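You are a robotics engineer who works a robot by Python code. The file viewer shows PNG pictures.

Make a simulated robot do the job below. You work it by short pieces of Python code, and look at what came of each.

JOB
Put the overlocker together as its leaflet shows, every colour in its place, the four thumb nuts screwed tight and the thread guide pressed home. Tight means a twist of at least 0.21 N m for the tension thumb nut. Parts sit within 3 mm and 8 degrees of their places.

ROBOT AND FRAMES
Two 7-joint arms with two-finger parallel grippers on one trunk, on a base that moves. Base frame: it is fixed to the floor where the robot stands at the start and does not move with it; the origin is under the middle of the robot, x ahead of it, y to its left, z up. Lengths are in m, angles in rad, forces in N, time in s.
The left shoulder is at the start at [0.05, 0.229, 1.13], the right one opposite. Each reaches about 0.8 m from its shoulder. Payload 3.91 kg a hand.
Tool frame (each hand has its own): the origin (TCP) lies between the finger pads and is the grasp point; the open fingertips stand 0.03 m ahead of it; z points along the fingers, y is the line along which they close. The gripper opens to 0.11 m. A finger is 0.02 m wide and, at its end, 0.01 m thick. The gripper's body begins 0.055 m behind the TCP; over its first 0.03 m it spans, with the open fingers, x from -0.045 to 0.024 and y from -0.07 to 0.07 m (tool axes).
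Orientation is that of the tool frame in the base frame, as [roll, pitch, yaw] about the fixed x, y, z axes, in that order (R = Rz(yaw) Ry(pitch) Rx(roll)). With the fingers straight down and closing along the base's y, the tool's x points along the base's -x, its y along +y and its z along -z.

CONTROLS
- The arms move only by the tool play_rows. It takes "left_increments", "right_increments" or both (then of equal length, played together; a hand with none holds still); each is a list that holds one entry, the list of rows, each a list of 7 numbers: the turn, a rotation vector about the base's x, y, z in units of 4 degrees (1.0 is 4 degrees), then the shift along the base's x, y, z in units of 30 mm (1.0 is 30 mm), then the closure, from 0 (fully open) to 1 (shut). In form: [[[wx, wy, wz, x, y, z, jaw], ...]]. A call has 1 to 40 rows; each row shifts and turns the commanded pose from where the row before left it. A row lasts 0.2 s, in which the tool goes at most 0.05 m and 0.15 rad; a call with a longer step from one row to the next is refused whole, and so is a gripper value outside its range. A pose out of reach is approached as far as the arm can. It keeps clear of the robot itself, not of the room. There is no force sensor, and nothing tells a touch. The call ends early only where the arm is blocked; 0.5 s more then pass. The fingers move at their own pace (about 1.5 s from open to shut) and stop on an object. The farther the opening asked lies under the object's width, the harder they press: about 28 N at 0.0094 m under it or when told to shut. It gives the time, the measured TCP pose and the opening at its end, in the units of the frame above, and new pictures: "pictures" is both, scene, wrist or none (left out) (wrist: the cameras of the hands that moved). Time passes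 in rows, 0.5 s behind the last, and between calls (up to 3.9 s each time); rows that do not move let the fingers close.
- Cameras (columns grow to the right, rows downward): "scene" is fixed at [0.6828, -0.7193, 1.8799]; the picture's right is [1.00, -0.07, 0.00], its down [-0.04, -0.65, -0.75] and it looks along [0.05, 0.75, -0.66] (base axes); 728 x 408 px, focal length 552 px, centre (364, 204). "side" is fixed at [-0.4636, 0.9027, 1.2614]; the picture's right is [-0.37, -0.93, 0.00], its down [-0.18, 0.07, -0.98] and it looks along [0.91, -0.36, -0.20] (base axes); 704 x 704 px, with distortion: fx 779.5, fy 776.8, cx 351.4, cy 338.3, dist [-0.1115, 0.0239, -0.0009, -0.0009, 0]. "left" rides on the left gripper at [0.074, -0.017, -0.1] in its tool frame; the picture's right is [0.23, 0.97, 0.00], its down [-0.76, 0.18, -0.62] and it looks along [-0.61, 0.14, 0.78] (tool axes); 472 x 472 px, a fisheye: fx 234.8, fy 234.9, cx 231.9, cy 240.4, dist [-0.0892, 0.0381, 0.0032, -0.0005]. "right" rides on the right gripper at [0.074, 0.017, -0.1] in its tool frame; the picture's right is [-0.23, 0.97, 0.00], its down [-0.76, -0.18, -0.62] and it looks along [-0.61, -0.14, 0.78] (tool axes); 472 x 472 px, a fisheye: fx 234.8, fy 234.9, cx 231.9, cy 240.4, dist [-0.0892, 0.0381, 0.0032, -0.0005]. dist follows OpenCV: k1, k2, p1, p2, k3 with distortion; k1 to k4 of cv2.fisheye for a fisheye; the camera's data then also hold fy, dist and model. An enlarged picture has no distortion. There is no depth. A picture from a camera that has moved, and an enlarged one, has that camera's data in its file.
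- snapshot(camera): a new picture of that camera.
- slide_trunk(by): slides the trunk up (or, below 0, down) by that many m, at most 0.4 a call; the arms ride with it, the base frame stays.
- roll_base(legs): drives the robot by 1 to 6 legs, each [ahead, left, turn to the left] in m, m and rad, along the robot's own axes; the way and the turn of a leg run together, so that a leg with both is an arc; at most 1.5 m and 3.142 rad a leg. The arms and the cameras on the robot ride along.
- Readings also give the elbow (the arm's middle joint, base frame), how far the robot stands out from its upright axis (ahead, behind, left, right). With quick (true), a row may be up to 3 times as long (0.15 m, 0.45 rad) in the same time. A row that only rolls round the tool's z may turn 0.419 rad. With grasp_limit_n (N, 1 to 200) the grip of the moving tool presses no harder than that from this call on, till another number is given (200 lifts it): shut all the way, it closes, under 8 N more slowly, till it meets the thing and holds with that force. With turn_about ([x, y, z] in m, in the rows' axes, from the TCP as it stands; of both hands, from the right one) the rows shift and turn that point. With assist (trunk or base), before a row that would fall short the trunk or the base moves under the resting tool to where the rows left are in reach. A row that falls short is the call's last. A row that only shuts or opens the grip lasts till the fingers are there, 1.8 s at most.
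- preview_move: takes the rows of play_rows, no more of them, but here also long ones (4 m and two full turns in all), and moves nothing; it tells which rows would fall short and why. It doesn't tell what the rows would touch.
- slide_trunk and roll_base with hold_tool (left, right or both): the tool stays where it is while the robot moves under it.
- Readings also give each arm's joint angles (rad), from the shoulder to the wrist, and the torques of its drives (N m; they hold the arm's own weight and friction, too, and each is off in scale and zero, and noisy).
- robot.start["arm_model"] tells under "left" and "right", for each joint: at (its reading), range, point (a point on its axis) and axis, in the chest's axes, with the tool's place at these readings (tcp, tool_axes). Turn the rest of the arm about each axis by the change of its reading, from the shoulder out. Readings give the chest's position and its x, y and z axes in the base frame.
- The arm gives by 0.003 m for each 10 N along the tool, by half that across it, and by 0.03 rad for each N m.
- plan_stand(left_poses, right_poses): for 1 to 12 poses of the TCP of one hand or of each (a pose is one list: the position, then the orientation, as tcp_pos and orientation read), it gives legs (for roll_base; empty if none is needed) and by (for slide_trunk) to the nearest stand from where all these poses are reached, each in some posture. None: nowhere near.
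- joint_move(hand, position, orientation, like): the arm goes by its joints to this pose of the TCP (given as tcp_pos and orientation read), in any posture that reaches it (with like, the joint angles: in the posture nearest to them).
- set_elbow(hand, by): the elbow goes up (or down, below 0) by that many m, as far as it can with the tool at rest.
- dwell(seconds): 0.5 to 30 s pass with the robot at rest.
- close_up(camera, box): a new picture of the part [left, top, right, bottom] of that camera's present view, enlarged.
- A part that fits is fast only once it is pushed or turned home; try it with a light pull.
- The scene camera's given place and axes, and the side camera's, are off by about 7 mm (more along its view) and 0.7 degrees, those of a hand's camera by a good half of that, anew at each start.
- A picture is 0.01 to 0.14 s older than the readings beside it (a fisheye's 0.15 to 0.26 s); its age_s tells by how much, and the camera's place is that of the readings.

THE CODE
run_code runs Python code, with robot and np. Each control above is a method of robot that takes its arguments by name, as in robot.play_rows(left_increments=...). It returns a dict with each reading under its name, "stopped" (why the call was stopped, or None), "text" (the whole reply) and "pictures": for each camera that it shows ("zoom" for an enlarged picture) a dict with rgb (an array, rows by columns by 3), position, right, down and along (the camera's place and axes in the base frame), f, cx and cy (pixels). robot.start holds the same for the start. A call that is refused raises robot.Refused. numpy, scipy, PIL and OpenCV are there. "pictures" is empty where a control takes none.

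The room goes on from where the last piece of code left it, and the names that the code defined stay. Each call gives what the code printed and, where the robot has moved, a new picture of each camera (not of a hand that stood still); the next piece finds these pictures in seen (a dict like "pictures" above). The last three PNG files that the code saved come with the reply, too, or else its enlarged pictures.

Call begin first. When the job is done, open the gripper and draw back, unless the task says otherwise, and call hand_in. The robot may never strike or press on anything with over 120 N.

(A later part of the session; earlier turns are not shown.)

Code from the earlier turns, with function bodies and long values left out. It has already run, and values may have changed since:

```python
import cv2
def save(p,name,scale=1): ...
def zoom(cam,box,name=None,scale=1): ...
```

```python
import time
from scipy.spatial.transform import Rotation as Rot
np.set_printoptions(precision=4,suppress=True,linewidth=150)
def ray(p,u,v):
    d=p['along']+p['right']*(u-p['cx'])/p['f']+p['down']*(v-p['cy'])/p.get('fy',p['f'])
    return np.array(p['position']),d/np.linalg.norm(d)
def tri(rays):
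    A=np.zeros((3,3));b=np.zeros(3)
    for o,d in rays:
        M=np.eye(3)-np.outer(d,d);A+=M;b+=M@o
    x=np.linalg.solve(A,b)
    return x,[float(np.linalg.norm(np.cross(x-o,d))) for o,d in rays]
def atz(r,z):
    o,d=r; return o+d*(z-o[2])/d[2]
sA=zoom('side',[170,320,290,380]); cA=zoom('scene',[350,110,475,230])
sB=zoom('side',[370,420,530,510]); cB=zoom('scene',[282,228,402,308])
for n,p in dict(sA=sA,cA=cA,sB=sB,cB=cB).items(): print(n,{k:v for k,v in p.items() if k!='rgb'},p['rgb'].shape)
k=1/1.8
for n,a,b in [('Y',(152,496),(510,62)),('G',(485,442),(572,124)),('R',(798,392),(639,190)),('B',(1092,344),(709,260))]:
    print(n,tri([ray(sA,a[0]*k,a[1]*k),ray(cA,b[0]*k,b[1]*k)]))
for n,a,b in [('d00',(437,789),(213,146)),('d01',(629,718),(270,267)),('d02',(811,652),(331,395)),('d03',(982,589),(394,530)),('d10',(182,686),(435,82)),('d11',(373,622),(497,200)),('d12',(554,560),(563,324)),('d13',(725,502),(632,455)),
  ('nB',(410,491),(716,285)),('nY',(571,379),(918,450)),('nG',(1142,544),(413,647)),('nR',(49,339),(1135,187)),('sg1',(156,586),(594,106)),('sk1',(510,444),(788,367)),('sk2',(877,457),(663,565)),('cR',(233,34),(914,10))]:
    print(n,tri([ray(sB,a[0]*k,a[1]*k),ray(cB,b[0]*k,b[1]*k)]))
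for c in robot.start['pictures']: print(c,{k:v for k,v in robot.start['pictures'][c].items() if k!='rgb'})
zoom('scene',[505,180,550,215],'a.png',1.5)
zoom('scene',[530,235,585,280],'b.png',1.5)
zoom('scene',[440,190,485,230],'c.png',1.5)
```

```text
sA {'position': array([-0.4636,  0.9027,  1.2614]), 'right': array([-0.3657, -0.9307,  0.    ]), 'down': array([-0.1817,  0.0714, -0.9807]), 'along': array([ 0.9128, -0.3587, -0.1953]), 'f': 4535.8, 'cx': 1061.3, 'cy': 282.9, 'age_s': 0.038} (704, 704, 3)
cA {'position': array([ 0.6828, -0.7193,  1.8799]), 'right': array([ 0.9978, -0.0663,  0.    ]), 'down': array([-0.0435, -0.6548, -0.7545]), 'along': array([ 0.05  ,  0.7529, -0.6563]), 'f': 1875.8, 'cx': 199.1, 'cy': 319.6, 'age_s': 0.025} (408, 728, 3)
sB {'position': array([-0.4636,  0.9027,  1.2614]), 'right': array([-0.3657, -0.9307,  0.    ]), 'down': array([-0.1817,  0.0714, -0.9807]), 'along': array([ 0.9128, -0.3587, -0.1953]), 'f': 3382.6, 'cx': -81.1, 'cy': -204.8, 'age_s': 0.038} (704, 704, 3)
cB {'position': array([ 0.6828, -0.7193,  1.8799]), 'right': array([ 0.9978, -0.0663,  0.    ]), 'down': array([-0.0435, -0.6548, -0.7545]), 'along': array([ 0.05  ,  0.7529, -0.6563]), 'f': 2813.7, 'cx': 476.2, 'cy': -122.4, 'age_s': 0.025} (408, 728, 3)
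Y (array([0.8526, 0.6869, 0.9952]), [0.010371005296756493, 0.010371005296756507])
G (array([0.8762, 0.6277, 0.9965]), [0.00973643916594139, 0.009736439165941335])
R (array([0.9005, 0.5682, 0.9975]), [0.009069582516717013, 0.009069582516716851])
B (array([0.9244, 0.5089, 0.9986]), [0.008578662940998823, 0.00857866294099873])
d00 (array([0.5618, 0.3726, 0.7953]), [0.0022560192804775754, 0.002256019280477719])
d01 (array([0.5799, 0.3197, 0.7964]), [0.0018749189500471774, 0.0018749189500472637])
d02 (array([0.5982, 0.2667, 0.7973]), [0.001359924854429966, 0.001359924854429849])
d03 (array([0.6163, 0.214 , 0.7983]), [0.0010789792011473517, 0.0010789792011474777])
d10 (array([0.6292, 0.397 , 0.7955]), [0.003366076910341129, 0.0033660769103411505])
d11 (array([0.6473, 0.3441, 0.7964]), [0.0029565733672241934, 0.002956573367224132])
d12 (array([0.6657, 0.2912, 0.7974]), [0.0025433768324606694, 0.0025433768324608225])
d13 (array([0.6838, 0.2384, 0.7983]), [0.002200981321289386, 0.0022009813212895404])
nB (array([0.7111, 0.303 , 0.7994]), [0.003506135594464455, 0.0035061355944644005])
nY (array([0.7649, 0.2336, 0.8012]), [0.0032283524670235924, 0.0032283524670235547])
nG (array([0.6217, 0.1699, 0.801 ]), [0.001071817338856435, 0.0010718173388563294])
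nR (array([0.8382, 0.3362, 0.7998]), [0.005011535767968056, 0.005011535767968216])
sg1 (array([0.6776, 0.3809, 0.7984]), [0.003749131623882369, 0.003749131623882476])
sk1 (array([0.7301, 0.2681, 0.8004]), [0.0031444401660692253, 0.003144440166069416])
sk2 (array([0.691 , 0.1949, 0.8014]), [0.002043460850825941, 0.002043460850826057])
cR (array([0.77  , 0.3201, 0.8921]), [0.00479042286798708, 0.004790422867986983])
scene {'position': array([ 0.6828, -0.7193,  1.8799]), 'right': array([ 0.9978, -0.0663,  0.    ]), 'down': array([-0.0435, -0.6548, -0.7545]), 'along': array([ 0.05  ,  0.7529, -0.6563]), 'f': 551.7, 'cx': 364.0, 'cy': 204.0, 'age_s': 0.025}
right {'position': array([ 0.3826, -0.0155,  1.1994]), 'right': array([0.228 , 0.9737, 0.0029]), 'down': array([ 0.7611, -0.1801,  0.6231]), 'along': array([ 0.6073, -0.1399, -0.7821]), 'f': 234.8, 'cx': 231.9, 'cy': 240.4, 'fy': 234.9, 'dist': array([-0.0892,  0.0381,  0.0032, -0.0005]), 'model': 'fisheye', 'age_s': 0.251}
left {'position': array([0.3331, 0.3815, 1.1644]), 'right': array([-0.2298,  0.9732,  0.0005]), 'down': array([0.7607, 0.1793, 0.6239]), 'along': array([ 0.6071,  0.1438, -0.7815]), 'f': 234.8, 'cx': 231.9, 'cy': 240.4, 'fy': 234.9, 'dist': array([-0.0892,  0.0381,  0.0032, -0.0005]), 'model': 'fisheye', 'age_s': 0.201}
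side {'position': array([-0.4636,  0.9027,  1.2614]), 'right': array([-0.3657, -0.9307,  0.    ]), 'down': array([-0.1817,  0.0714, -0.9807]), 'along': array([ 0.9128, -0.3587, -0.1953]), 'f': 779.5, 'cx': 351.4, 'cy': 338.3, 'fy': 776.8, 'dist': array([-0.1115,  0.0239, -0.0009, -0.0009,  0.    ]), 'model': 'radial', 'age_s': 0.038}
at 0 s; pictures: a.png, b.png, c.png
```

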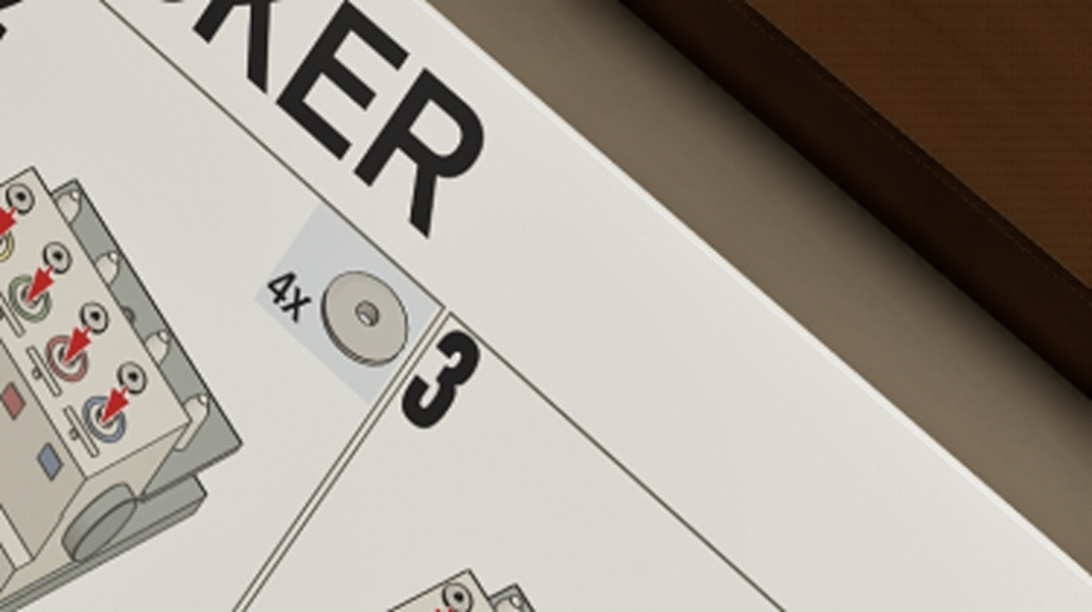

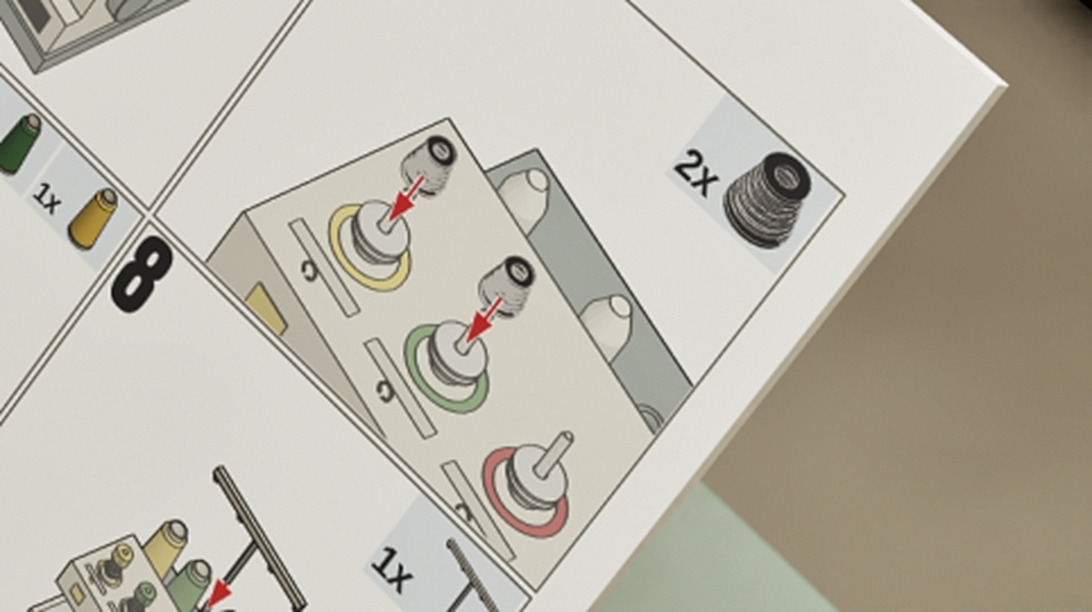

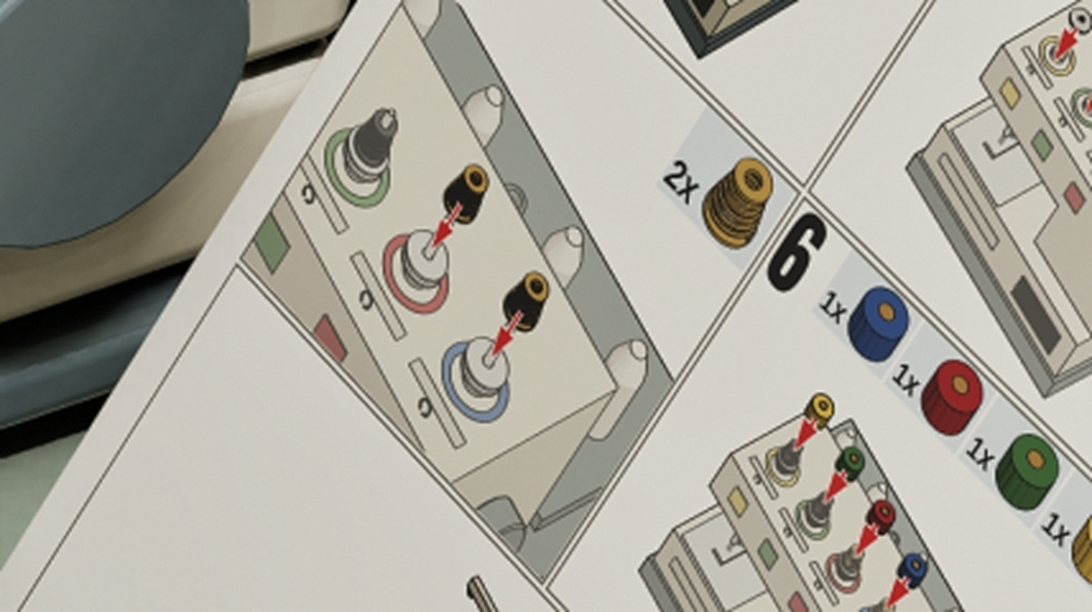

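```python
def ray(p,u,v):
    if 'model' in p:
        K=np.array([[p['f'],0,p['cx']],[0,p['fy'],p['cy']],[0,0,1.]])
        pt=np.array([[[u,v]]],float)
        if p['model']=='fisheye':
            x=(u-p['cx'])/p['f'];y=(v-p['cy'])/p['fy'];td=np.hypot(x,y);t=td;k=p['dist']
            for i in range(30):
                t-= (t*(1+k[0]*t**2+k[1]*t**4+k[2]*t**6+k[3]*t**8)-td)/(1+3*k[0]*t**2+5*k[1]*t**4+7*k[2]*t**6+9*k[3]*t**8)
            s=np.sin(t)/max(td,1e-9); c=np.array([x*s,y*s,np.cos(t)])
        else:
            x,y=cv2.undistortPoints(pt,K,p['dist'])[0,0]; c=np.array([x,y,1.])
    else: c=np.array([(u-p['cx'])/p['f'],(v-p['cy'])/p['f'],1.])
    d=p['right']*c[0]+p['down']*c[1]+p['along']*c[2]
    return np.array(p['position']),d/np.linalg.norm(d)
def proj(p,X):
    d=np.array(X)-p['position']; c=np.array([d@p['right'],d@p['down'],d@p['along']])
    if 'model' in p:
        k=p['dist']
        if p['model']=='fisheye':
            r=np.hypot(c[0],c[1]);t=np.arctan2(r,c[2]);td=t*(1+k[0]*t**2+k[1]*t**4+k[2]*t**6+k[3]*t**8)
            return np.array([p['cx']+p['f']*td*c[0]/max(r,1e-9),p['cy']+p['fy']*td*c[1]/max(r,1e-9)])
        x,y=c[:2]/c[2];r2=x*x+y*y;g=1+k[0]*r2+k[1]*r2*r2+k[4]*r2**3
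        return np.array([p['cx']+p['f']*(x*g+2*k[2]*x*y+k[3]*(r2+2*x*x)),p['cy']+p['fy']*(y*g+k[2]*(r2+2*y*y)+2*k[3]*x*y)])
    return np.array([p['cx']+p['f']*c[0]/c[2],p['cy']+p['f']*c[1]/c[2]])
P0=robot.start['pictures']
print('FL',tri([ray(P0['side'],361,574),ray(P0['scene'],239,211)]))
for n,uv in [('FL',(361,574)),('BL',(95,437)),('FR',(665,422))]: print(n,atz(ray(P0['side'],*uv),0.77))
for n,uv in [('FL',(239,211)),('BR',(641,338)),('left edge',(358,176)),('front edge',(333,407))]: print(n,atz(ray(P0['scene'],*uv),0.77))
for n,uv in [('cab L',(247,198)),('cab R',(446,140)),('lock L',(490,150)),('lock R',(655,280)),('fanbase',(470,143)),('wall',(100,200)),('pole',(215,200))]: print(n,atz(ray(P0['scene'],*uv),0.0))
for n,uv in [('lock front corner',(97,560)),('lock',(0,590))]: print(n,atz(ray(P0['side'],*uv),0.0))
for n,uv in [('wheel1',(178,50)),('wheel2',(260,30))]: print(n,atz(ray(P0['right'],*uv),0.04))
for n,uv in [('wheel1',(170,35))]: print(n,atz(ray(P0['left'],*uv),0.04))
dn=[np.pi,0,np.pi]
studs=[[0.853,0.687,1.03],[0.924,0.509,1.03]]
discs=[[0.562,0.373,0.82],[0.616,0.214,0.82],[0.684,0.238,0.82],[0.84,0.336,0.82]]
for nm,ps in [('studs',studs),('discs',discs),('all',studs+discs)]:
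  for h in ['left_poses','right_poses']:
    try:
        r=robot.plan_stand(**{h:[p+dn for p in ps]}); print(nm,h,r['text'])
    except Exception as e: print(nm,h,e)
```

```text
FL (array([0.3875, 0.5539, 0.765 ]), [0.0010754971003286507, 0.0010754971003283367])
FL [0.3806 0.5576 0.77  ]
BL [1.081  0.8427 0.77  ]
FR [ 0.7394 -0.2851  0.77  ]
FL [0.3884 0.5468 0.77  ]
BR [1.3972 0.0218 0.77  ]
left edge [0.7571 0.6938 0.77  ]
front edge [ 0.6566 -0.1064  0.77  ]
cab L [0.2154 1.526  0.    ]
cab R [1.3549 1.9877 0.    ]
lock L [1.5934 1.8687 0.    ]
lock R [2.093  0.8329 0.    ]
fanbase [1.4918 1.9471 0.    ]
wall [-0.551   1.5608  0.    ]
pole [ 0.0497  1.5209 -0.    ]
lock front corner [2.1089 0.8298 0.    ]
lock [ 1.9949  1.1415 -0.    ]
wheel1 [ 0.1081 -0.2086  0.04  ]
wheel2 [0.0985 0.1883 0.04  ]
wheel1 [0.1014 0.0364 0.04  ]
studs left_poses legs: [[0.45, 0.975, 0.0], [0.0, 0.0, -1.571]]
by: 0.0
studs right_poses legs: [[0.45, 0.975, 0.0]]
by: 0.0
discs left_poses legs: [[0.3, -0.075, 0.0], [0.0, 0.0, -0.262]]
by: 0.0
discs right_poses legs: [[0.15, 0.3, 0.0], [0.0, 0.0, 1.047]]
by: 0.0
all left_poses legs: [[0.15, 0.3, 0.0], [0.0, 0.0, -1.047]]
by: 0.1
all right_poses legs: [[0.45, 0.975, 0.0], [0.0, 0.0, 0.262]]
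by: -0.1
at 0 s; pictures: scene, side
```

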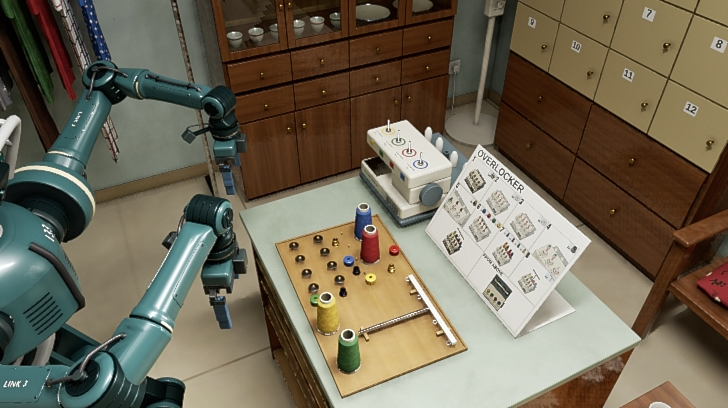

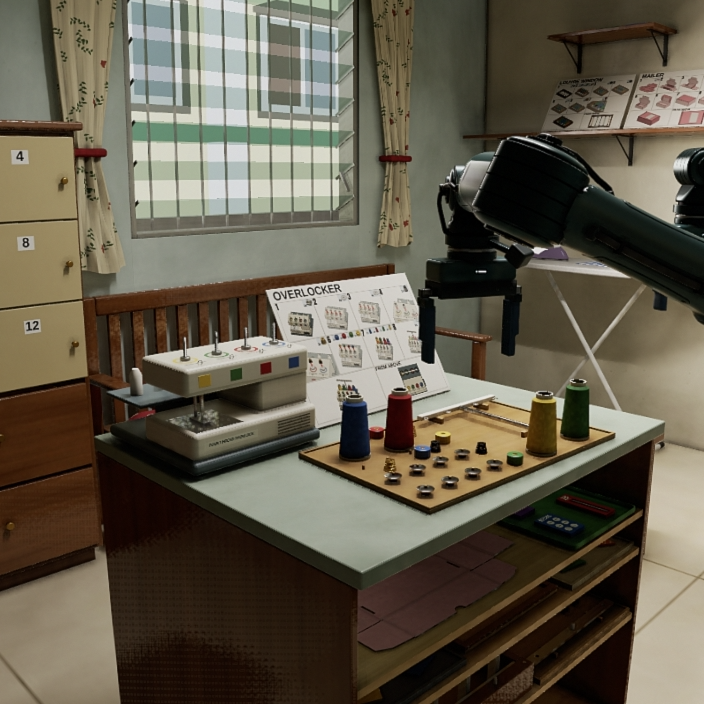

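```python
def Rm(rpy): return Rot.from_euler('xyz',rpy).as_matrix()
def rpy(R): return Rot.from_matrix(R).as_euler('xyz')
S={'last':robot.start}
CMD={h:[np.array(robot.start[h+'_tcp_pos']),Rm([np.pi,0,np.pi])] for h in ['left','right']}
JAW={'left':0.,'right':0.}
def meas(h='left',r=None):
    r=r or S['last']; return np.array(r[h+'_tcp_pos']),Rm(r[h+'_orientation'])
def resync(h='left'): CMD[h]=list(meas(h))
def report(h='left'):
    r=S['last'];p,R=meas(h)
    print('t',r['time'],h,'p',p,'err mm',np.round((p-CMD[h][0])*1000,1),'rot err',np.round(Rot.from_matrix(R@CMD[h][1].T).as_rotvec(),3),'gap',r[h+'_finger_gap'],'q',np.round(r[h+'_joint angles'],2),'tq',np.array(r[h+'_joint torques']),'stop',r['stopped'])
def mkrows(p0,R0,p1,R1,jaw,step=0.03,ast=0.12,ease=True):
    dp=p1-p0; w=Rot.from_matrix(R1@R0.T).as_rotvec()
    n=max(1,int(np.ceil(max(np.linalg.norm(dp)/step,np.linalg.norm(w)/ast)-1e-9)))
    wt=np.ones(n)
    if ease and n>=2: wt=np.r_[0.5,np.ones(n-1),0.5]
    wt=wt/wt.sum()
    return [list(np.r_[w*k/np.radians(4),dp*k/0.03,jaw]) for k in wt]
def play(rows,h='left',pictures='none',**kw):
    for i in range(0,len(rows),40):
        ch=[[float(x) for x in r] for r in rows[i:i+40]]
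        r=robot.play_rows(**{h+'_increments':[ch]},**({'pictures':pictures} if pictures!='none' else {}),**kw)
        S['last']=r
        for row in ch:
            dR=Rot.from_rotvec(np.array(row[:3])*np.radians(4)).as_matrix()
            CMD[h][0]=CMD[h][0]+np.array(row[3:6])*0.03; CMD[h][1]=dR@CMD[h][1]; JAW[h]=row[6]
        if r['stopped']:
            print('STOPPED',r['text']); resync(h); raise RuntimeError('stopped')
    return r
def path(wps,h='left',jaw=None,step=0.03,ast=0.12,quiet=False,**kw):
    p,R=CMD[h]; rows=[]; j=JAW[h] if jaw is None else jaw
    for w in wps:
        p1=p if w[0] is None else np.array(w[0],float); R1=R if w[1] is None else w[1]
        rows+=mkrows(p,R,p1,R1,j,w[2] if len(w)>2 else step,ast); p,R=p1,R1
    r=play(rows,h,**kw)
    if not quiet: report(h)
    return r
def move(p=None,R=None,h='left',**kw): return path([(p,R)],h,**kw)
def Rz(a): return Rot.from_rotvec([0,0,a]).as_matrix()
def Ry(a): return Rot.from_rotvec([0,a,0]).as_matrix()
def Rx(a): return Rot.from_rotvec([a,0,0]).as_matrix()
DOWN=Rm([np.pi,0,np.pi])
r=move([0.40,-0.1,1.05],Ry(np.radians(45))@DOWN,h='right')
print(r['text'])
```

```text
t 2.1 right p [ 0.3999 -0.1015  1.05  ] err mm [-0.1 -1.5 -0. ] rot err [0.001 0.001 0.   ] gap 0.1098 q [ 1.8   0.39 -1.76  1.34 -0.68  1.97 -2.1 ] tq [19.91  0.38  6.05 -1.09  0.76  0.33 -0.08] stop None
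time: 2.1
left_tcp_pos: [0.4063, 0.3975, 1.0645]
left_orientation: [-3.142, 0.0, -3.139]
left_finger_gap: 0.1099
left_joint angles: [-0.417, 2.028, 0.518, 1.787, 1.988, -1.538, 0.421]
left_joint torques: [8.13, 6.4, 5.65, -2.48, 0.01, 0.0, -0.18]
left_elbow: [0.1246, 0.5047, 1.2555]
right_tcp_pos: [0.3999, -0.1015, 1.05]
right_orientation: [3.14, -0.786, -3.14]
right_finger_gap: 0.1098
right_joint angles: [1.803, 0.387, -1.763, 1.335, -0.677, 1.974, -2.096]
right_joint torques: [19.91, 0.38, 6.05, -1.09, 0.76, 0.33, -0.08]
right_elbow: [0.3392, -0.3323, 1.1956]
right joints allow a turn about the tool's z of: [5.585, -0.873]
trunk travel left (down, up): [-0.35, 0.153]
robot x, y, heading: [0.0027, -0.0001, 0.003]
stands out: [0.591, 0.295, 0.573, 0.396]
chest position: [-0.0009, -0.0003, 1.1311]
chest axes: [[1.0, 0.0, 0.0001], [0.0, 1.0, -0.0001], [-0.0001, 0.0001, 1.0]]
at 2 s; pictures: scene, right, side
```

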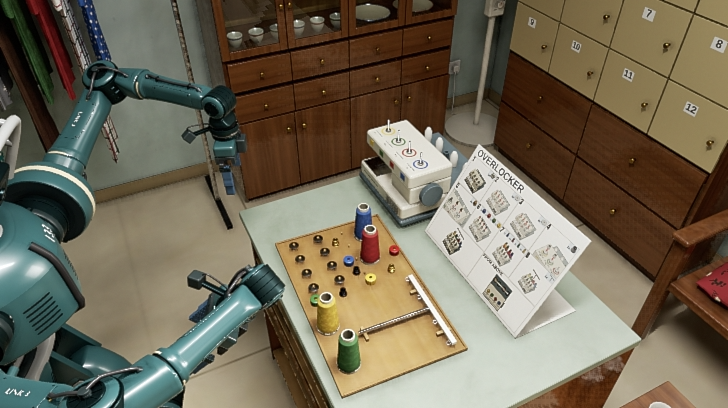

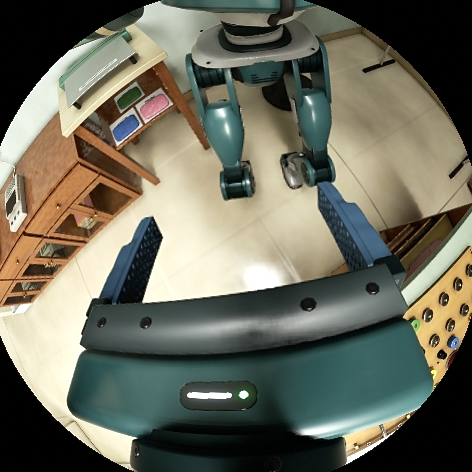

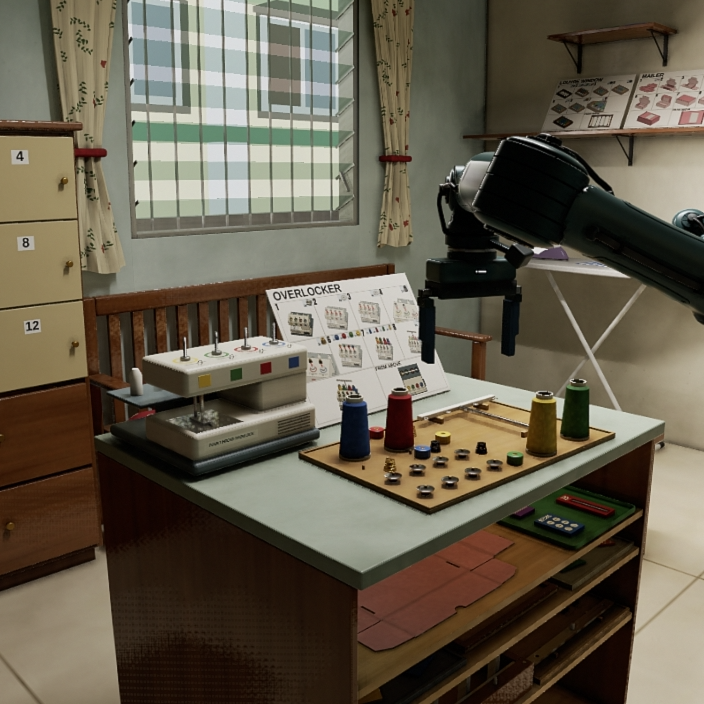

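```python
p=seen['right']
for n,uv,z in [('Rw outer',(221,185),0.1),('Rw front',(238,199),0.1),('Lw outer',(336,172),0.1),('Lw front',(318,185),0.1),('hip R',(187,60),0.65),('hip L',(328,55),0.65),('knee R',(210,125),0.35),('knee L',(331,115),0.35)]:
    print(n,atz(ray(p,*uv),z))
zoom('right',[170,0,360,210],'a.png',2)
r=move([0.30,-0.22,1.03],DOWN,h='right'); print(r['text'])
```

```text
Rw outer [ 0.0004 -0.245   0.1   ]
Rw front [ 0.09   -0.1748  0.1   ]
Lw outer [0.0346 0.344  0.1   ]
Lw front [0.0898 0.2262 0.1   ]
hip R [-0.3323 -0.2128  0.65  ]
hip L [-0.2324  0.2857  0.65  ]
knee R [-0.1974 -0.2128  0.35  ]
knee L [-0.1523  0.3224  0.35  ]
t 4.1 right p [ 0.3023 -0.2215  1.0277] err mm [ 2.3 -1.5 -2.3] rot err [ 0.002 -0.002 -0.001] gap 0.1098 q [ 2.08  1.11 -1.76  2.37 -1.22  1.6  -1.9 ] tq [ 9.82 -2.78  5.33 -1.75  0.25  0.15 -0.01] stop None
time: 4.1
left_tcp_pos: [0.4063, 0.3974, 1.0646]
left_orientation: [-3.142, 0.0, -3.139]
left_finger_gap: 0.1099
left_joint angles: [-0.414, 2.028, 0.52, 1.785, 1.991, -1.541, 0.419]
left_joint torques: [8.02, 6.48, 5.51, -2.23, -0.05, 0.02, -0.13]
left_elbow: [0.1262, 0.5038, 1.2545]
right_tcp_pos: [0.3023, -0.2215, 1.0277]
right_orientation: [3.14, 0.002, 3.141]
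right_finger_gap: 0.1098
right_joint angles: [2.084, 1.112, -1.758, 2.367, -1.218, 1.602, -1.902]
right_joint torques: [9.82, -2.78, 5.33, -1.75, 0.25, 0.15, -0.01]
right_elbow: [0.1876, -0.4986, 1.2014]
right joints allow a turn about the tool's z of: [5.061, -1.047]
trunk travel left (down, up): [-0.35, 0.153]
robot x, y, heading: [0.0027, -0.0001, 0.003]
stands out: [0.451, 0.295, 0.573, 0.558]
chest position: [-0.001, 0.0002, 1.1291]
chest axes: [[1.0, 0.0, 0.0001], [0.0, 1.0, 0.0001], [-0.0001, -0.0001, 1.0]]
at 4 s; pictures: scene, right, side, a.png
```

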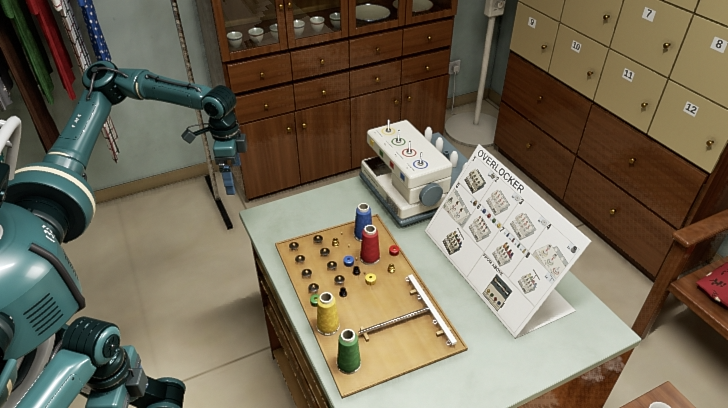

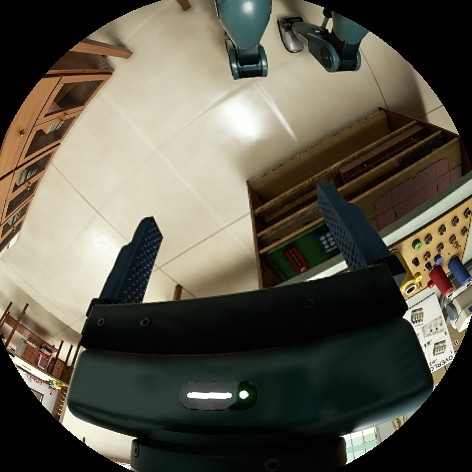

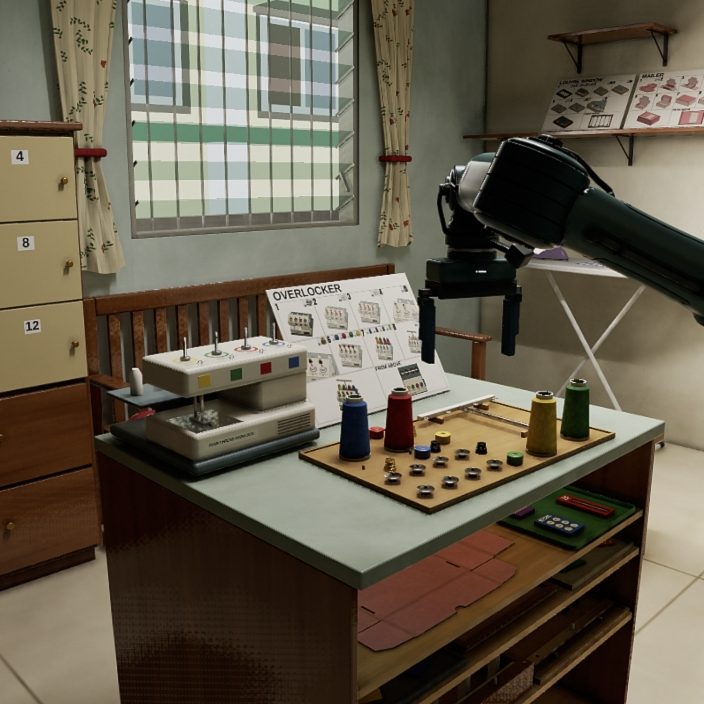

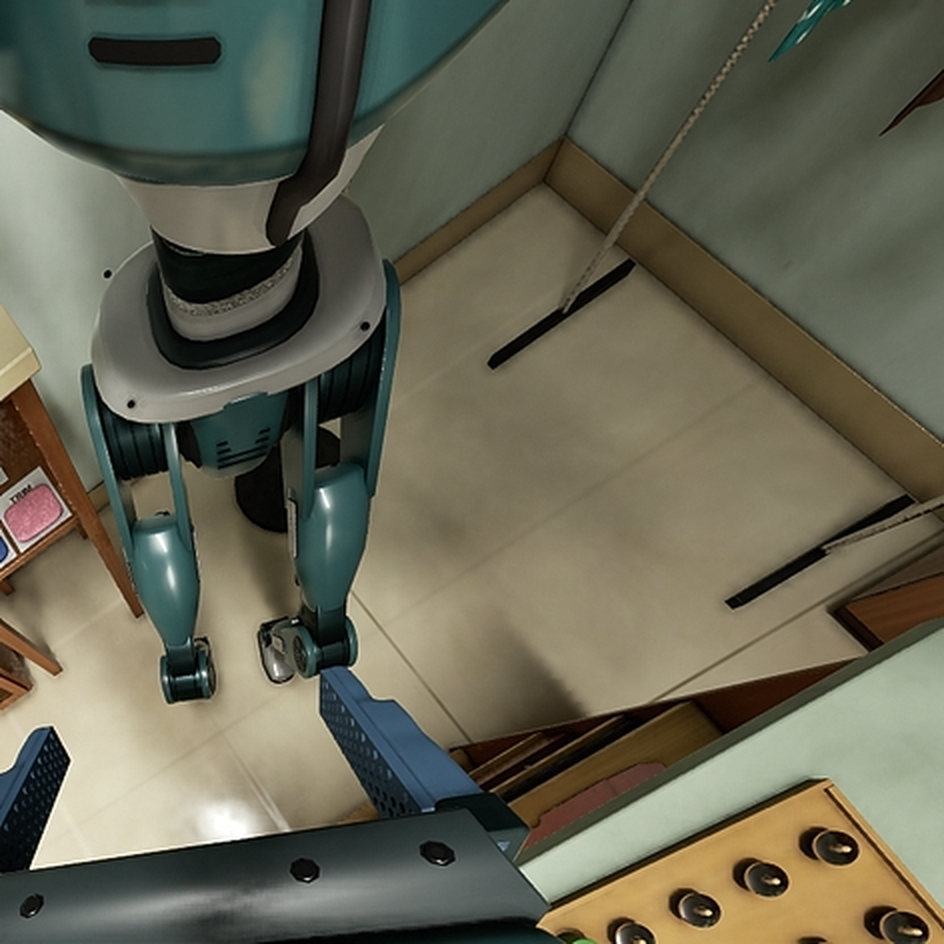

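```python
p1=P0['right'];p2=p;p3=seen['right']
print('R foot',tri([ray(p1,176,42),ray(p2,236,188),ray(p3,249,66)]))
print('L foot',tri([ray(p1,266,22),ray(p2,318,172),ray(p3,345,58)]))
print('L foot outer',tri([ray(p1,284,22),ray(p2,336,172),ray(p3,361,60)]))
print('R foot outer',tri([ray(p1,158,42),ray(p2,221,188),ray(p3,231,66)]))
TH=np.radians(22.4); E1=np.array([np.cos(TH),np.sin(TH),0]);E2=np.array([-np.sin(TH),np.cos(TH),0]);EZ=np.array([0,0,1.])
def T2B(a,b,z): return a*E1+b*E2+z*EZ
def B2T(p): return np.array([p@E1,p@E2,p[2]])
for n,uv in [('foot floor',(250,200)),]: pass
print('table bottom corner L',B2T(atz(ray(p3,388,108),0.0)),'R',B2T(atz(ray(p3,248,181),0.0)))
for n,uv in [('FL',(361,574)),('BL',(95,437)),('FR',(665,422))]: print(n,B2T(atz(ray(P0['side'],*uv),0.765)))
zoom('right',[200,0,400,130],'a.png',2)
```

```text
R foot (array([ 0.1752, -0.14  ,  0.4757]), [0.0076810098312389274, 0.0076359566331847374, 0.0025170528043843674])
L foot (array([0.1741, 0.1295, 0.4936]), [0.010446372830243463, 0.007974931899617718, 0.003976446346040766])
L foot outer (array([0.1775, 0.1894, 0.4844]), [0.009486786375022675, 0.005211787790595183, 0.004318691266080256])
R foot outer (array([ 0.1653, -0.1864,  0.4927]), [0.0036353506320944765, 0.0020423295995265784, 0.0038627238169663246])
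table bottom corner L [0.6146 0.4402 0.    ] R [ 0.5967 -0.4969  0.    ]
FL [0.571 0.364 0.765]
BL [1.3349 0.3606 0.765 ]
FR [ 0.5816 -0.5612  0.765 ]
at 4 s; pictures: a.png
```

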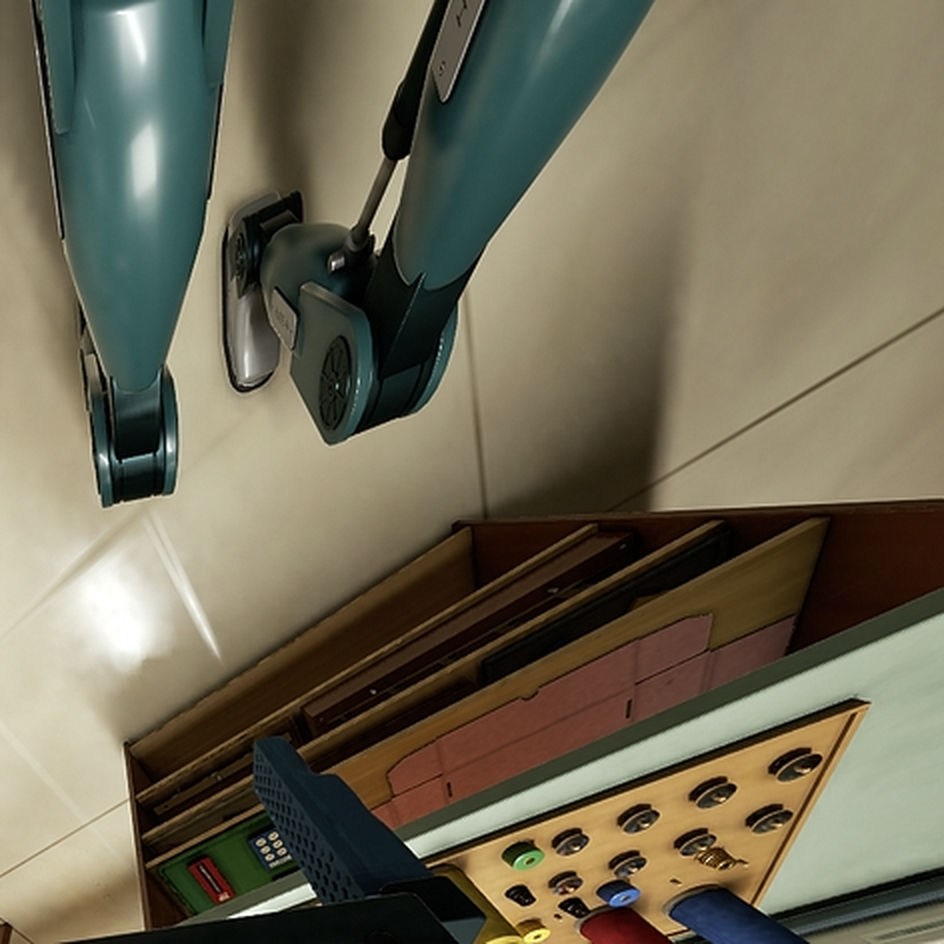

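```python
REF={}
REF['s_stud']=zoom('side',[172,300,289,417])
REF['s_disc']=zoom('side',[385,420,502,520])
REF['s_nut']=zoom('side',[335,380,452,497])
REF['s_right']=zoom('side',[490,370,607,487])
REF['s_guide']=zoom('side',[410,360,527,477])
REF['s_pin']=zoom('side',[100,330,217,447])
REF['c_stud']=zoom('scene',[360,112,481,180])
REF['c_disc']=zoom('scene',[282,228,402,296])
REF['c_mid']=zoom('scene',[295,272,416,340])
REF['c_cone']=zoom('scene',[310,195,431,263])
REF['c_low']=zoom('scene',[310,315,431,383])
REF['c_guide']=zoom('scene',[345,268,475,352])
REF['s_all']=robot.snapshot(camera='side')['pictures']['side']
REF['c_all']=robot.snapshot(camera='scene')['pictures']['scene']
import pickle; pickle.dump(REF,open('ref.pkl','wb'))
# lift the left hand a bit; it swings over the table when turning
move([0.36,0.45,1.12],DOWN)
c=T2B(0.20,0.26,0); print(c)
r=robot.roll_base(legs=[[float(c[0]),float(c[1]),0.0],[0,0,float(np.radians(-57.6))]]); S['last']=r; print(r['text']); resync('left'); resync('right')
```

```text
t 5.4 left p [0.3603 0.4505 1.1198] err mm [ 0.3  0.5 -0.2] rot err [-0.002 -0.001  0.003] gap 0.1099 q [-0.13  1.86  0.48  1.75  1.93 -1.83  0.32] tq [ 6.5   8.37  5.3  -1.62 -0.1  -0.07 -0.13] stop None
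[0.0858 0.3166 0.    ]
time: 11.1
left_tcp_pos: [0.6577, 0.2671, 1.1201]
left_orientation: [3.139, -0.001, 2.159]
left_finger_gap: 0.1099
left_joint angles: [-0.133, 1.869, 0.475, 1.752, 1.934, -1.834, 0.323]
left_joint torques: [6.73, 7.99, 5.6, -1.67, -0.05, 0.01, -0.15]
left_elbow: [0.5644, 0.5376, 1.2251]
right_tcp_pos: [0.0671, -0.0563, 1.0279]
right_orientation: [3.14, -0.002, 2.158]
right_finger_gap: 0.1098
right_joint angles: [2.084, 1.11, -1.758, 2.363, -1.216, 1.602, -1.902]
right_joint torques: [10.47, -2.5, 5.13, -1.73, 0.19, 0.04, 0.01]
right_elbow: [-0.2266, -0.1145, 1.1999]
trunk travel left (down, up): [-0.348, 0.155]
robot x, y, heading: [0.0877, 0.3196, -0.98]
stands out: [0.405, 0.295, 0.587, 0.558]
chest position: [0.0843, 0.3186, 1.128]
chest axes: [[0.5537, -0.8327, -0.0001], [0.8327, 0.5537, 0.0003], [-0.0002, -0.0002, 1.0]]
at 11 s; pictures: scene, right, left, side, 046_zoom.png, 047_zoom.png, 048_zoom.png
```

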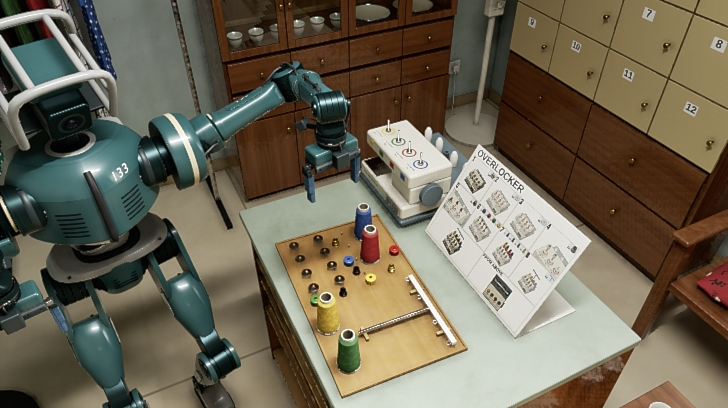

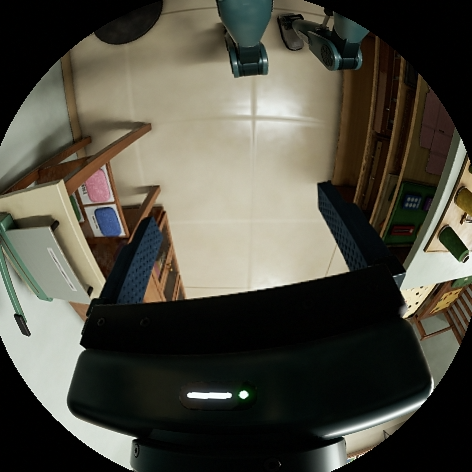

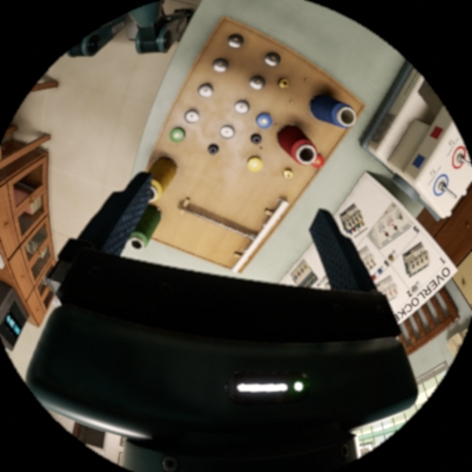

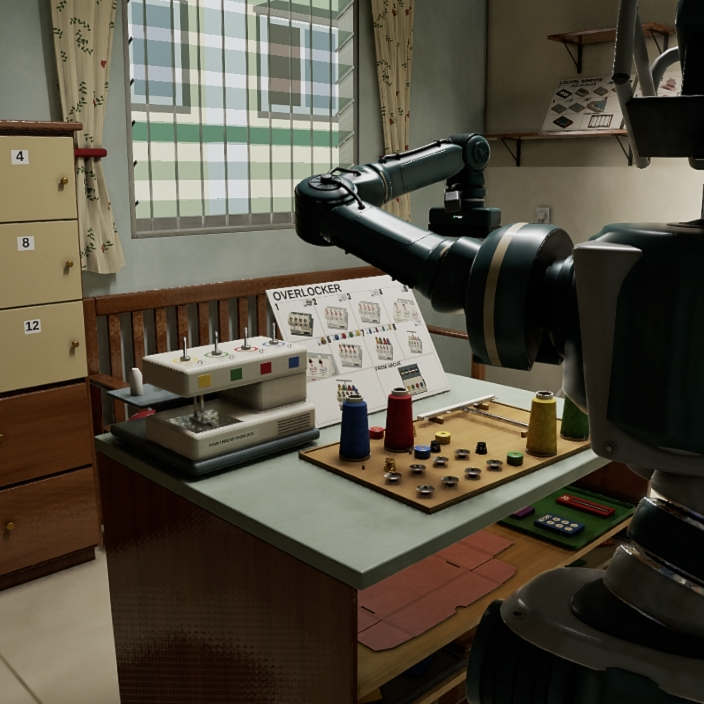

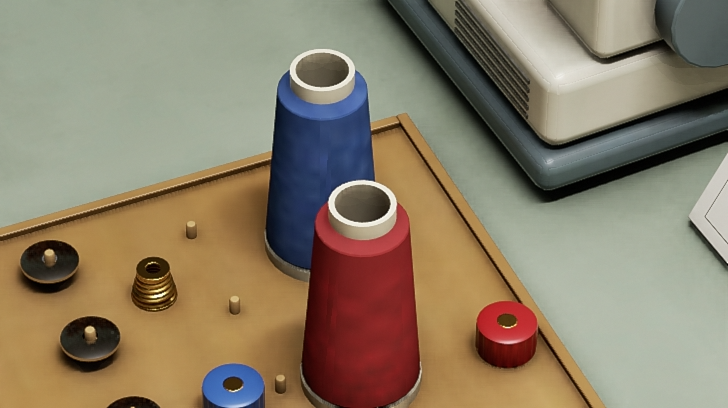

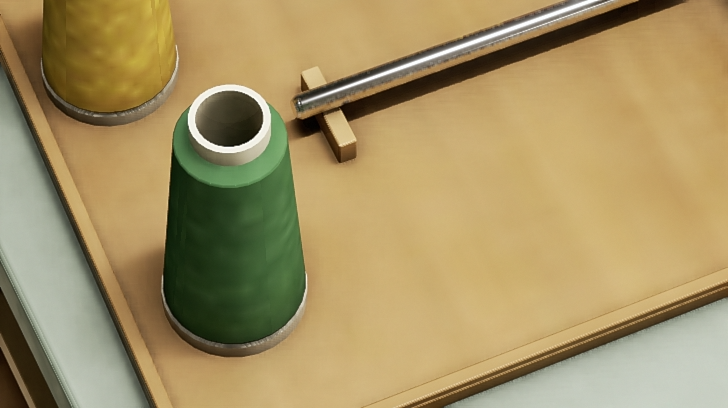

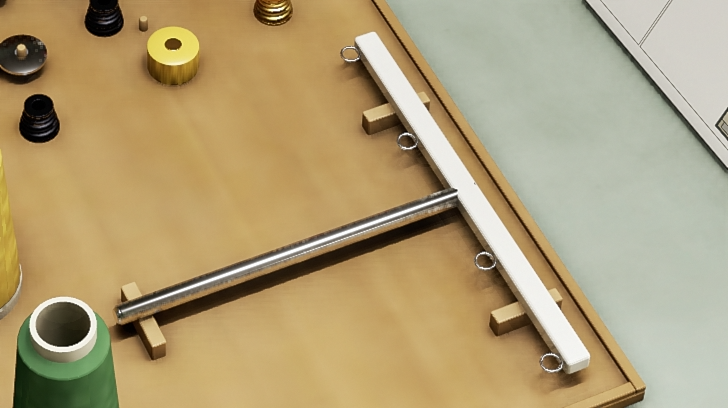

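```python
print('knee outer',B2T(atz(ray(seen['scene'],238,362),0.48)), B2T(atz(ray(seen['right'],362,58),0.48)))
print('hip outer',B2T(atz(ray(seen['scene'],180,235),0.70)),B2T(atz(ray(seen['scene'],180,235),0.78)))
r=robot.slide_trunk(by=0.07); S['last']=r; print(r['text'])
def roll_to(e1,e2,head_rel=None,**kw):
    x,y,h=S['last']['robot x, y, heading']; t=T2B(e1,e2,0); d=Rz(-h)@np.array([t[0]-x,t[1]-y,0])
    legs=[[float(d[0]),float(d[1]),0.0]]
    if head_rel is not None: legs.append([0,0,float(TH+np.radians(head_rel)-h)])
    r=robot.roll_base(legs=legs,**kw); S['last']=r; resync('left'); resync('right')
    x,y,h=r['robot x, y, heading']; print('base T',B2T(np.array([x,y,0])),np.degrees(h-TH),r['stopped']); return r
roll_to(0.295,0.25); report()
zoom('left',[160,20,320,180],'a.png',2)
```

```text
knee outer [0.4298 0.0524 0.48  ] [0.4269 0.1395 0.48  ]
hip outer [0.3869 0.4109 0.7   ] [0.3849 0.3203 0.78  ]
time: 12.5
left_tcp_pos: [0.6583, 0.2669, 1.1888]
left_orientation: [3.141, 0.0, 2.159]
left_finger_gap: 0.1099
left_joint angles: [-0.129, 1.868, 0.471, 1.754, 1.934, -1.831, 0.323]
left_joint torques: [6.53, 9.12, 5.87, -2.15, 0.09, -0.11, -0.21]
left_elbow: [0.5639, 0.5397, 1.2921]
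right_tcp_pos: [0.0686, -0.0566, 1.0972]
right_orientation: [3.14, -0.002, 2.158]
right_finger_gap: 0.1098
right_joint angles: [2.077, 1.11, -1.756, 2.363, -1.218, 1.604, -1.902]
right_joint torques: [10.55, -2.4, 5.27, -2.26, 0.23, 0.15, -0.07]
right_elbow: [-0.2252, -0.1125, 1.2691]
trunk travel left (down, up): [-0.418, 0.085]
robot x, y, heading: [0.0877, 0.3196, -0.98]
stands out: [0.405, 0.295, 0.588, 0.558]
chest position: [0.0848, 0.3181, 1.1975]
chest axes: [[0.5538, -0.8327, -0.0002], [0.8327, 0.5538, -0.0001], [0.0002, -0.0001, 1.0]]
base T [0.2715 0.2503 0.    ] -78.60715970233376 stopped in leg 1: the robot was blocked (the scanner: something stands in the base's way); the commanded pose is now the measured one
t 16.9 left p [0.7313 0.287  1.1892] err mm [0. 0. 0.] rot err [0. 0. 0.] gap 0.1099 q [-0.13  1.87  0.47  1.75  1.93 -1.83  0.32] tq [ 6.16  8.67  5.54 -1.85 -0.02 -0.01 -0.17] stop stopped in leg 1: the robot was blocked (the scanner: something stands in the base's way); the commanded pose is now the measured one
at 17 s; pictures: scene, right, left, side, a.png
```

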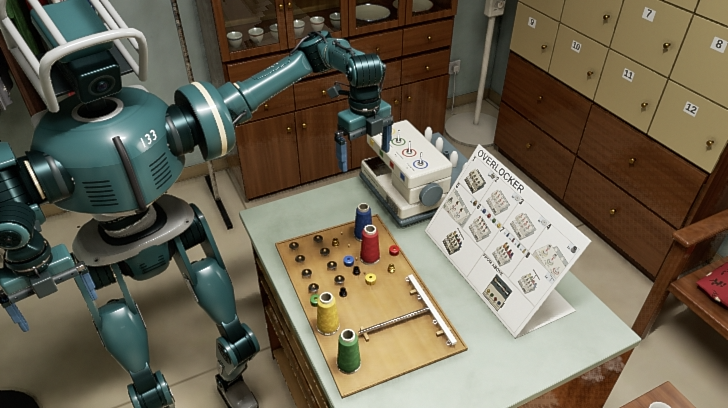

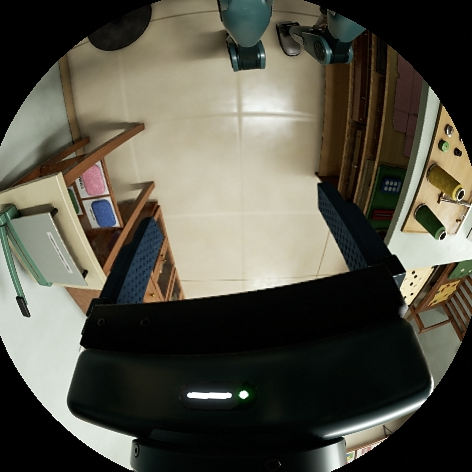

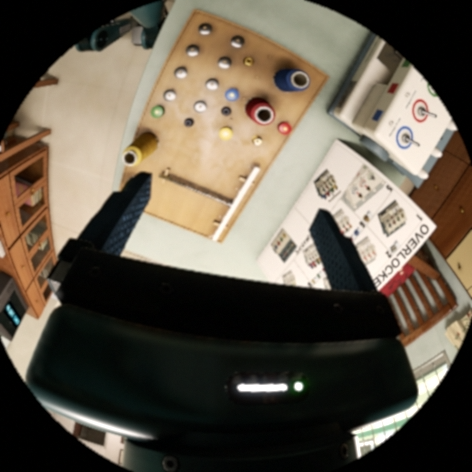

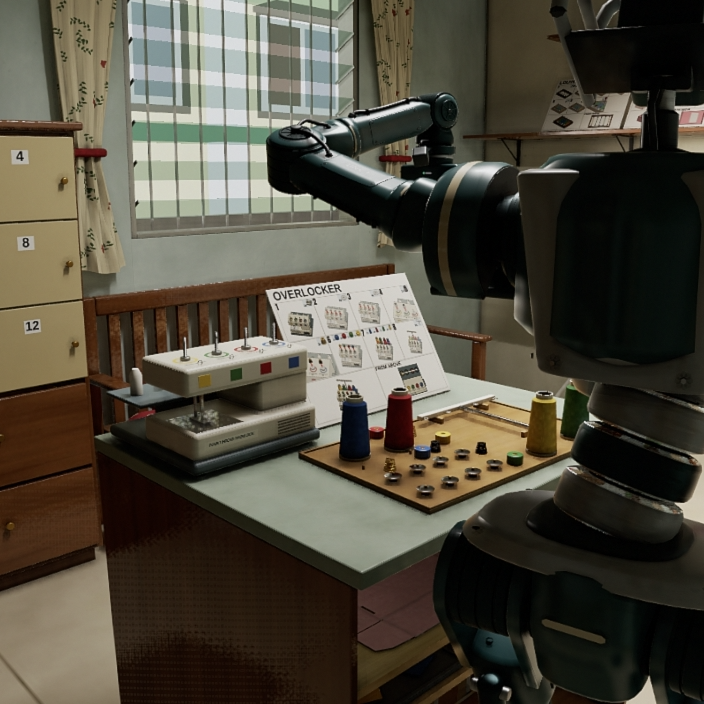

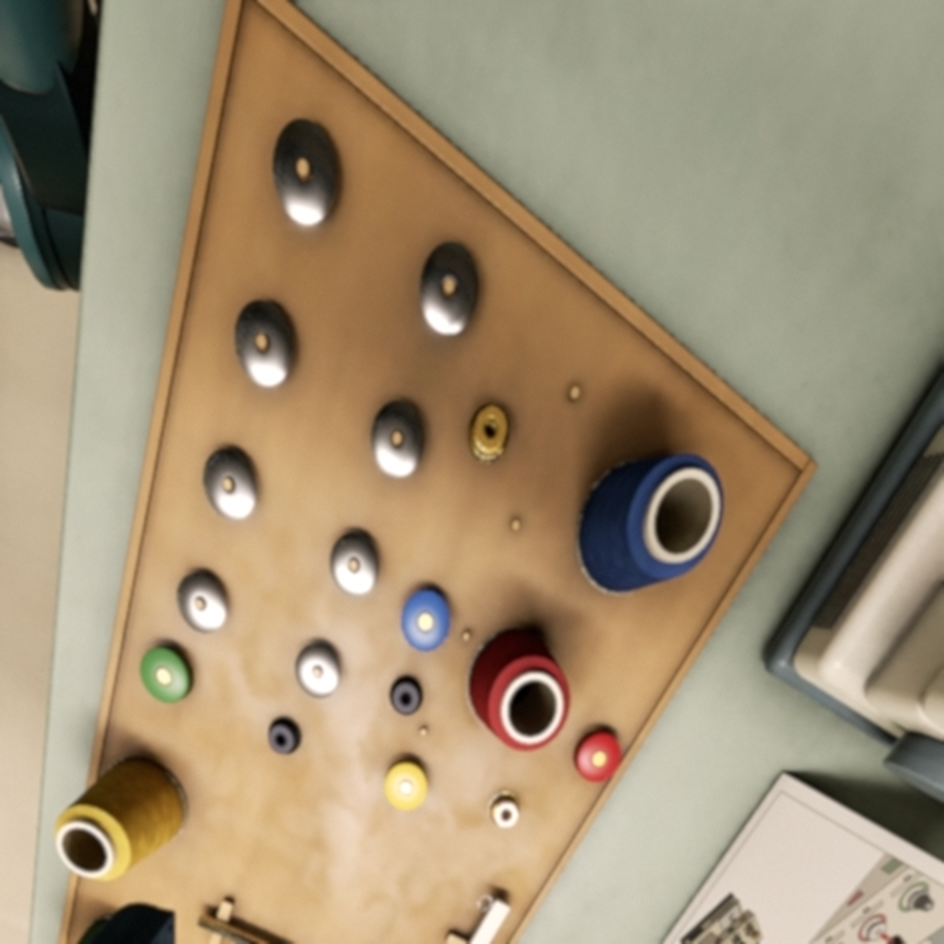

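```python
def TD(psi,tilt=0.):
    # tool down; camera side (tool x) points along table-frame angle psi (deg); tilt>0 leans the fingertips away from the camera side
    R=Rm([np.pi,0,TH+np.radians(psi)])
    return R@Ry(-np.radians(tilt))
def psi_of(R): 
    x=R[:,0]; return np.degrees(np.arctan2(x@E2,x@E1))%360
def preview(wps,h='left'):
    p,R=CMD[h]; rows=[]
    for w in wps:
        p1=p if w[0] is None else np.array(w[0],float); R1=R if w[1] is None else w[1]
        rows+=mkrows(p,R,p1,R1,JAW[h],0.15,0.45,ease=False); p,R=p1,R1
    r=robot.preview_move(**{h+'_increments':[[[float(x) for x in r] for r in rows]]}); print(r['text']); return r
preview([(T2B(0.95,0.2,1.12),TD(101)),(T2B(1.05,0.31,1.08),None),(T2B(1.05,0.31,0.98),None),(T2B(1.05,0.12,0.98),None)])
preview([(T2B(0.95,0.2,1.12),TD(192)),(T2B(1.05,0.31,1.08),None),(T2B(1.05,0.31,0.98),None),(T2B(1.05,0.12,0.98),None)])
preview([(T2B(0.70,0.05,1.0),TD(101)),(T2B(0.66,0.13,0.815),None),(T2B(0.65,-0.04,0.815),None)])
preview([(T2B(0.70,0.05,1.0),TD(192)),(T2B(0.66,0.13,0.815),None),(T2B(0.65,-0.04,0.815),None)])
r=move(T2B(1.0,0.2,1.10),TD(180),step=0.03); print(r['text'])
```

```text
every row is in reach
every row is in reach
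every row is in reach
every row is in reach
t 20.0 left p [0.8492 0.565  1.1008] err mm [ 0.9 -1.   0.8] rot err [ 0.002  0.004 -0.001] gap 0.1099 q [ 0.78  2.07 -1.    1.34  1.94 -1.52  0.74] tq [ 0.    8.18  5.75 -2.33 -0.08 -0.1  -0.2 ] stop None
time: 20.0
left_tcp_pos: [0.8492, 0.565, 1.1008]
left_orientation: [3.138, -0.003, -2.752]
left_finger_gap: 0.1099
left_joint angles: [0.784, 2.07, -0.998, 1.339, 1.941, -1.515, 0.735]
left_joint torques: [0.0, 8.18, 5.75, -2.33, -0.08, -0.1, -0.2]
left_elbow: [0.5599, 0.651, 1.3024]
right_tcp_pos: [0.1419, -0.0371, 1.0992]
right_orientation: [3.14, -0.002, 2.158]
right_finger_gap: 0.1098
right_joint angles: [2.077, 1.11, -1.756, 2.363, -1.22, 1.604, -1.902]
right_joint torques: [10.26, -2.52, 5.7, -1.33, 0.19, 0.02, -0.06]
right_elbow: [-0.1527, -0.0946, 1.2692]
left joints allow a turn about the tool's z of: [3.665, -2.618]
trunk travel left (down, up): [-0.418, 0.085]
robot x, y, heading: [0.1556, 0.3349, -0.981]
stands out: [0.348, 0.295, 0.75, 0.558]
chest position: [0.1576, 0.3374, 1.1982]
chest axes: [[0.5538, -0.8327, 0.0], [0.8327, 0.5538, 0.0001], [-0.0001, -0.0001, 1.0]]
at 20 s; pictures: scene, left, side
```

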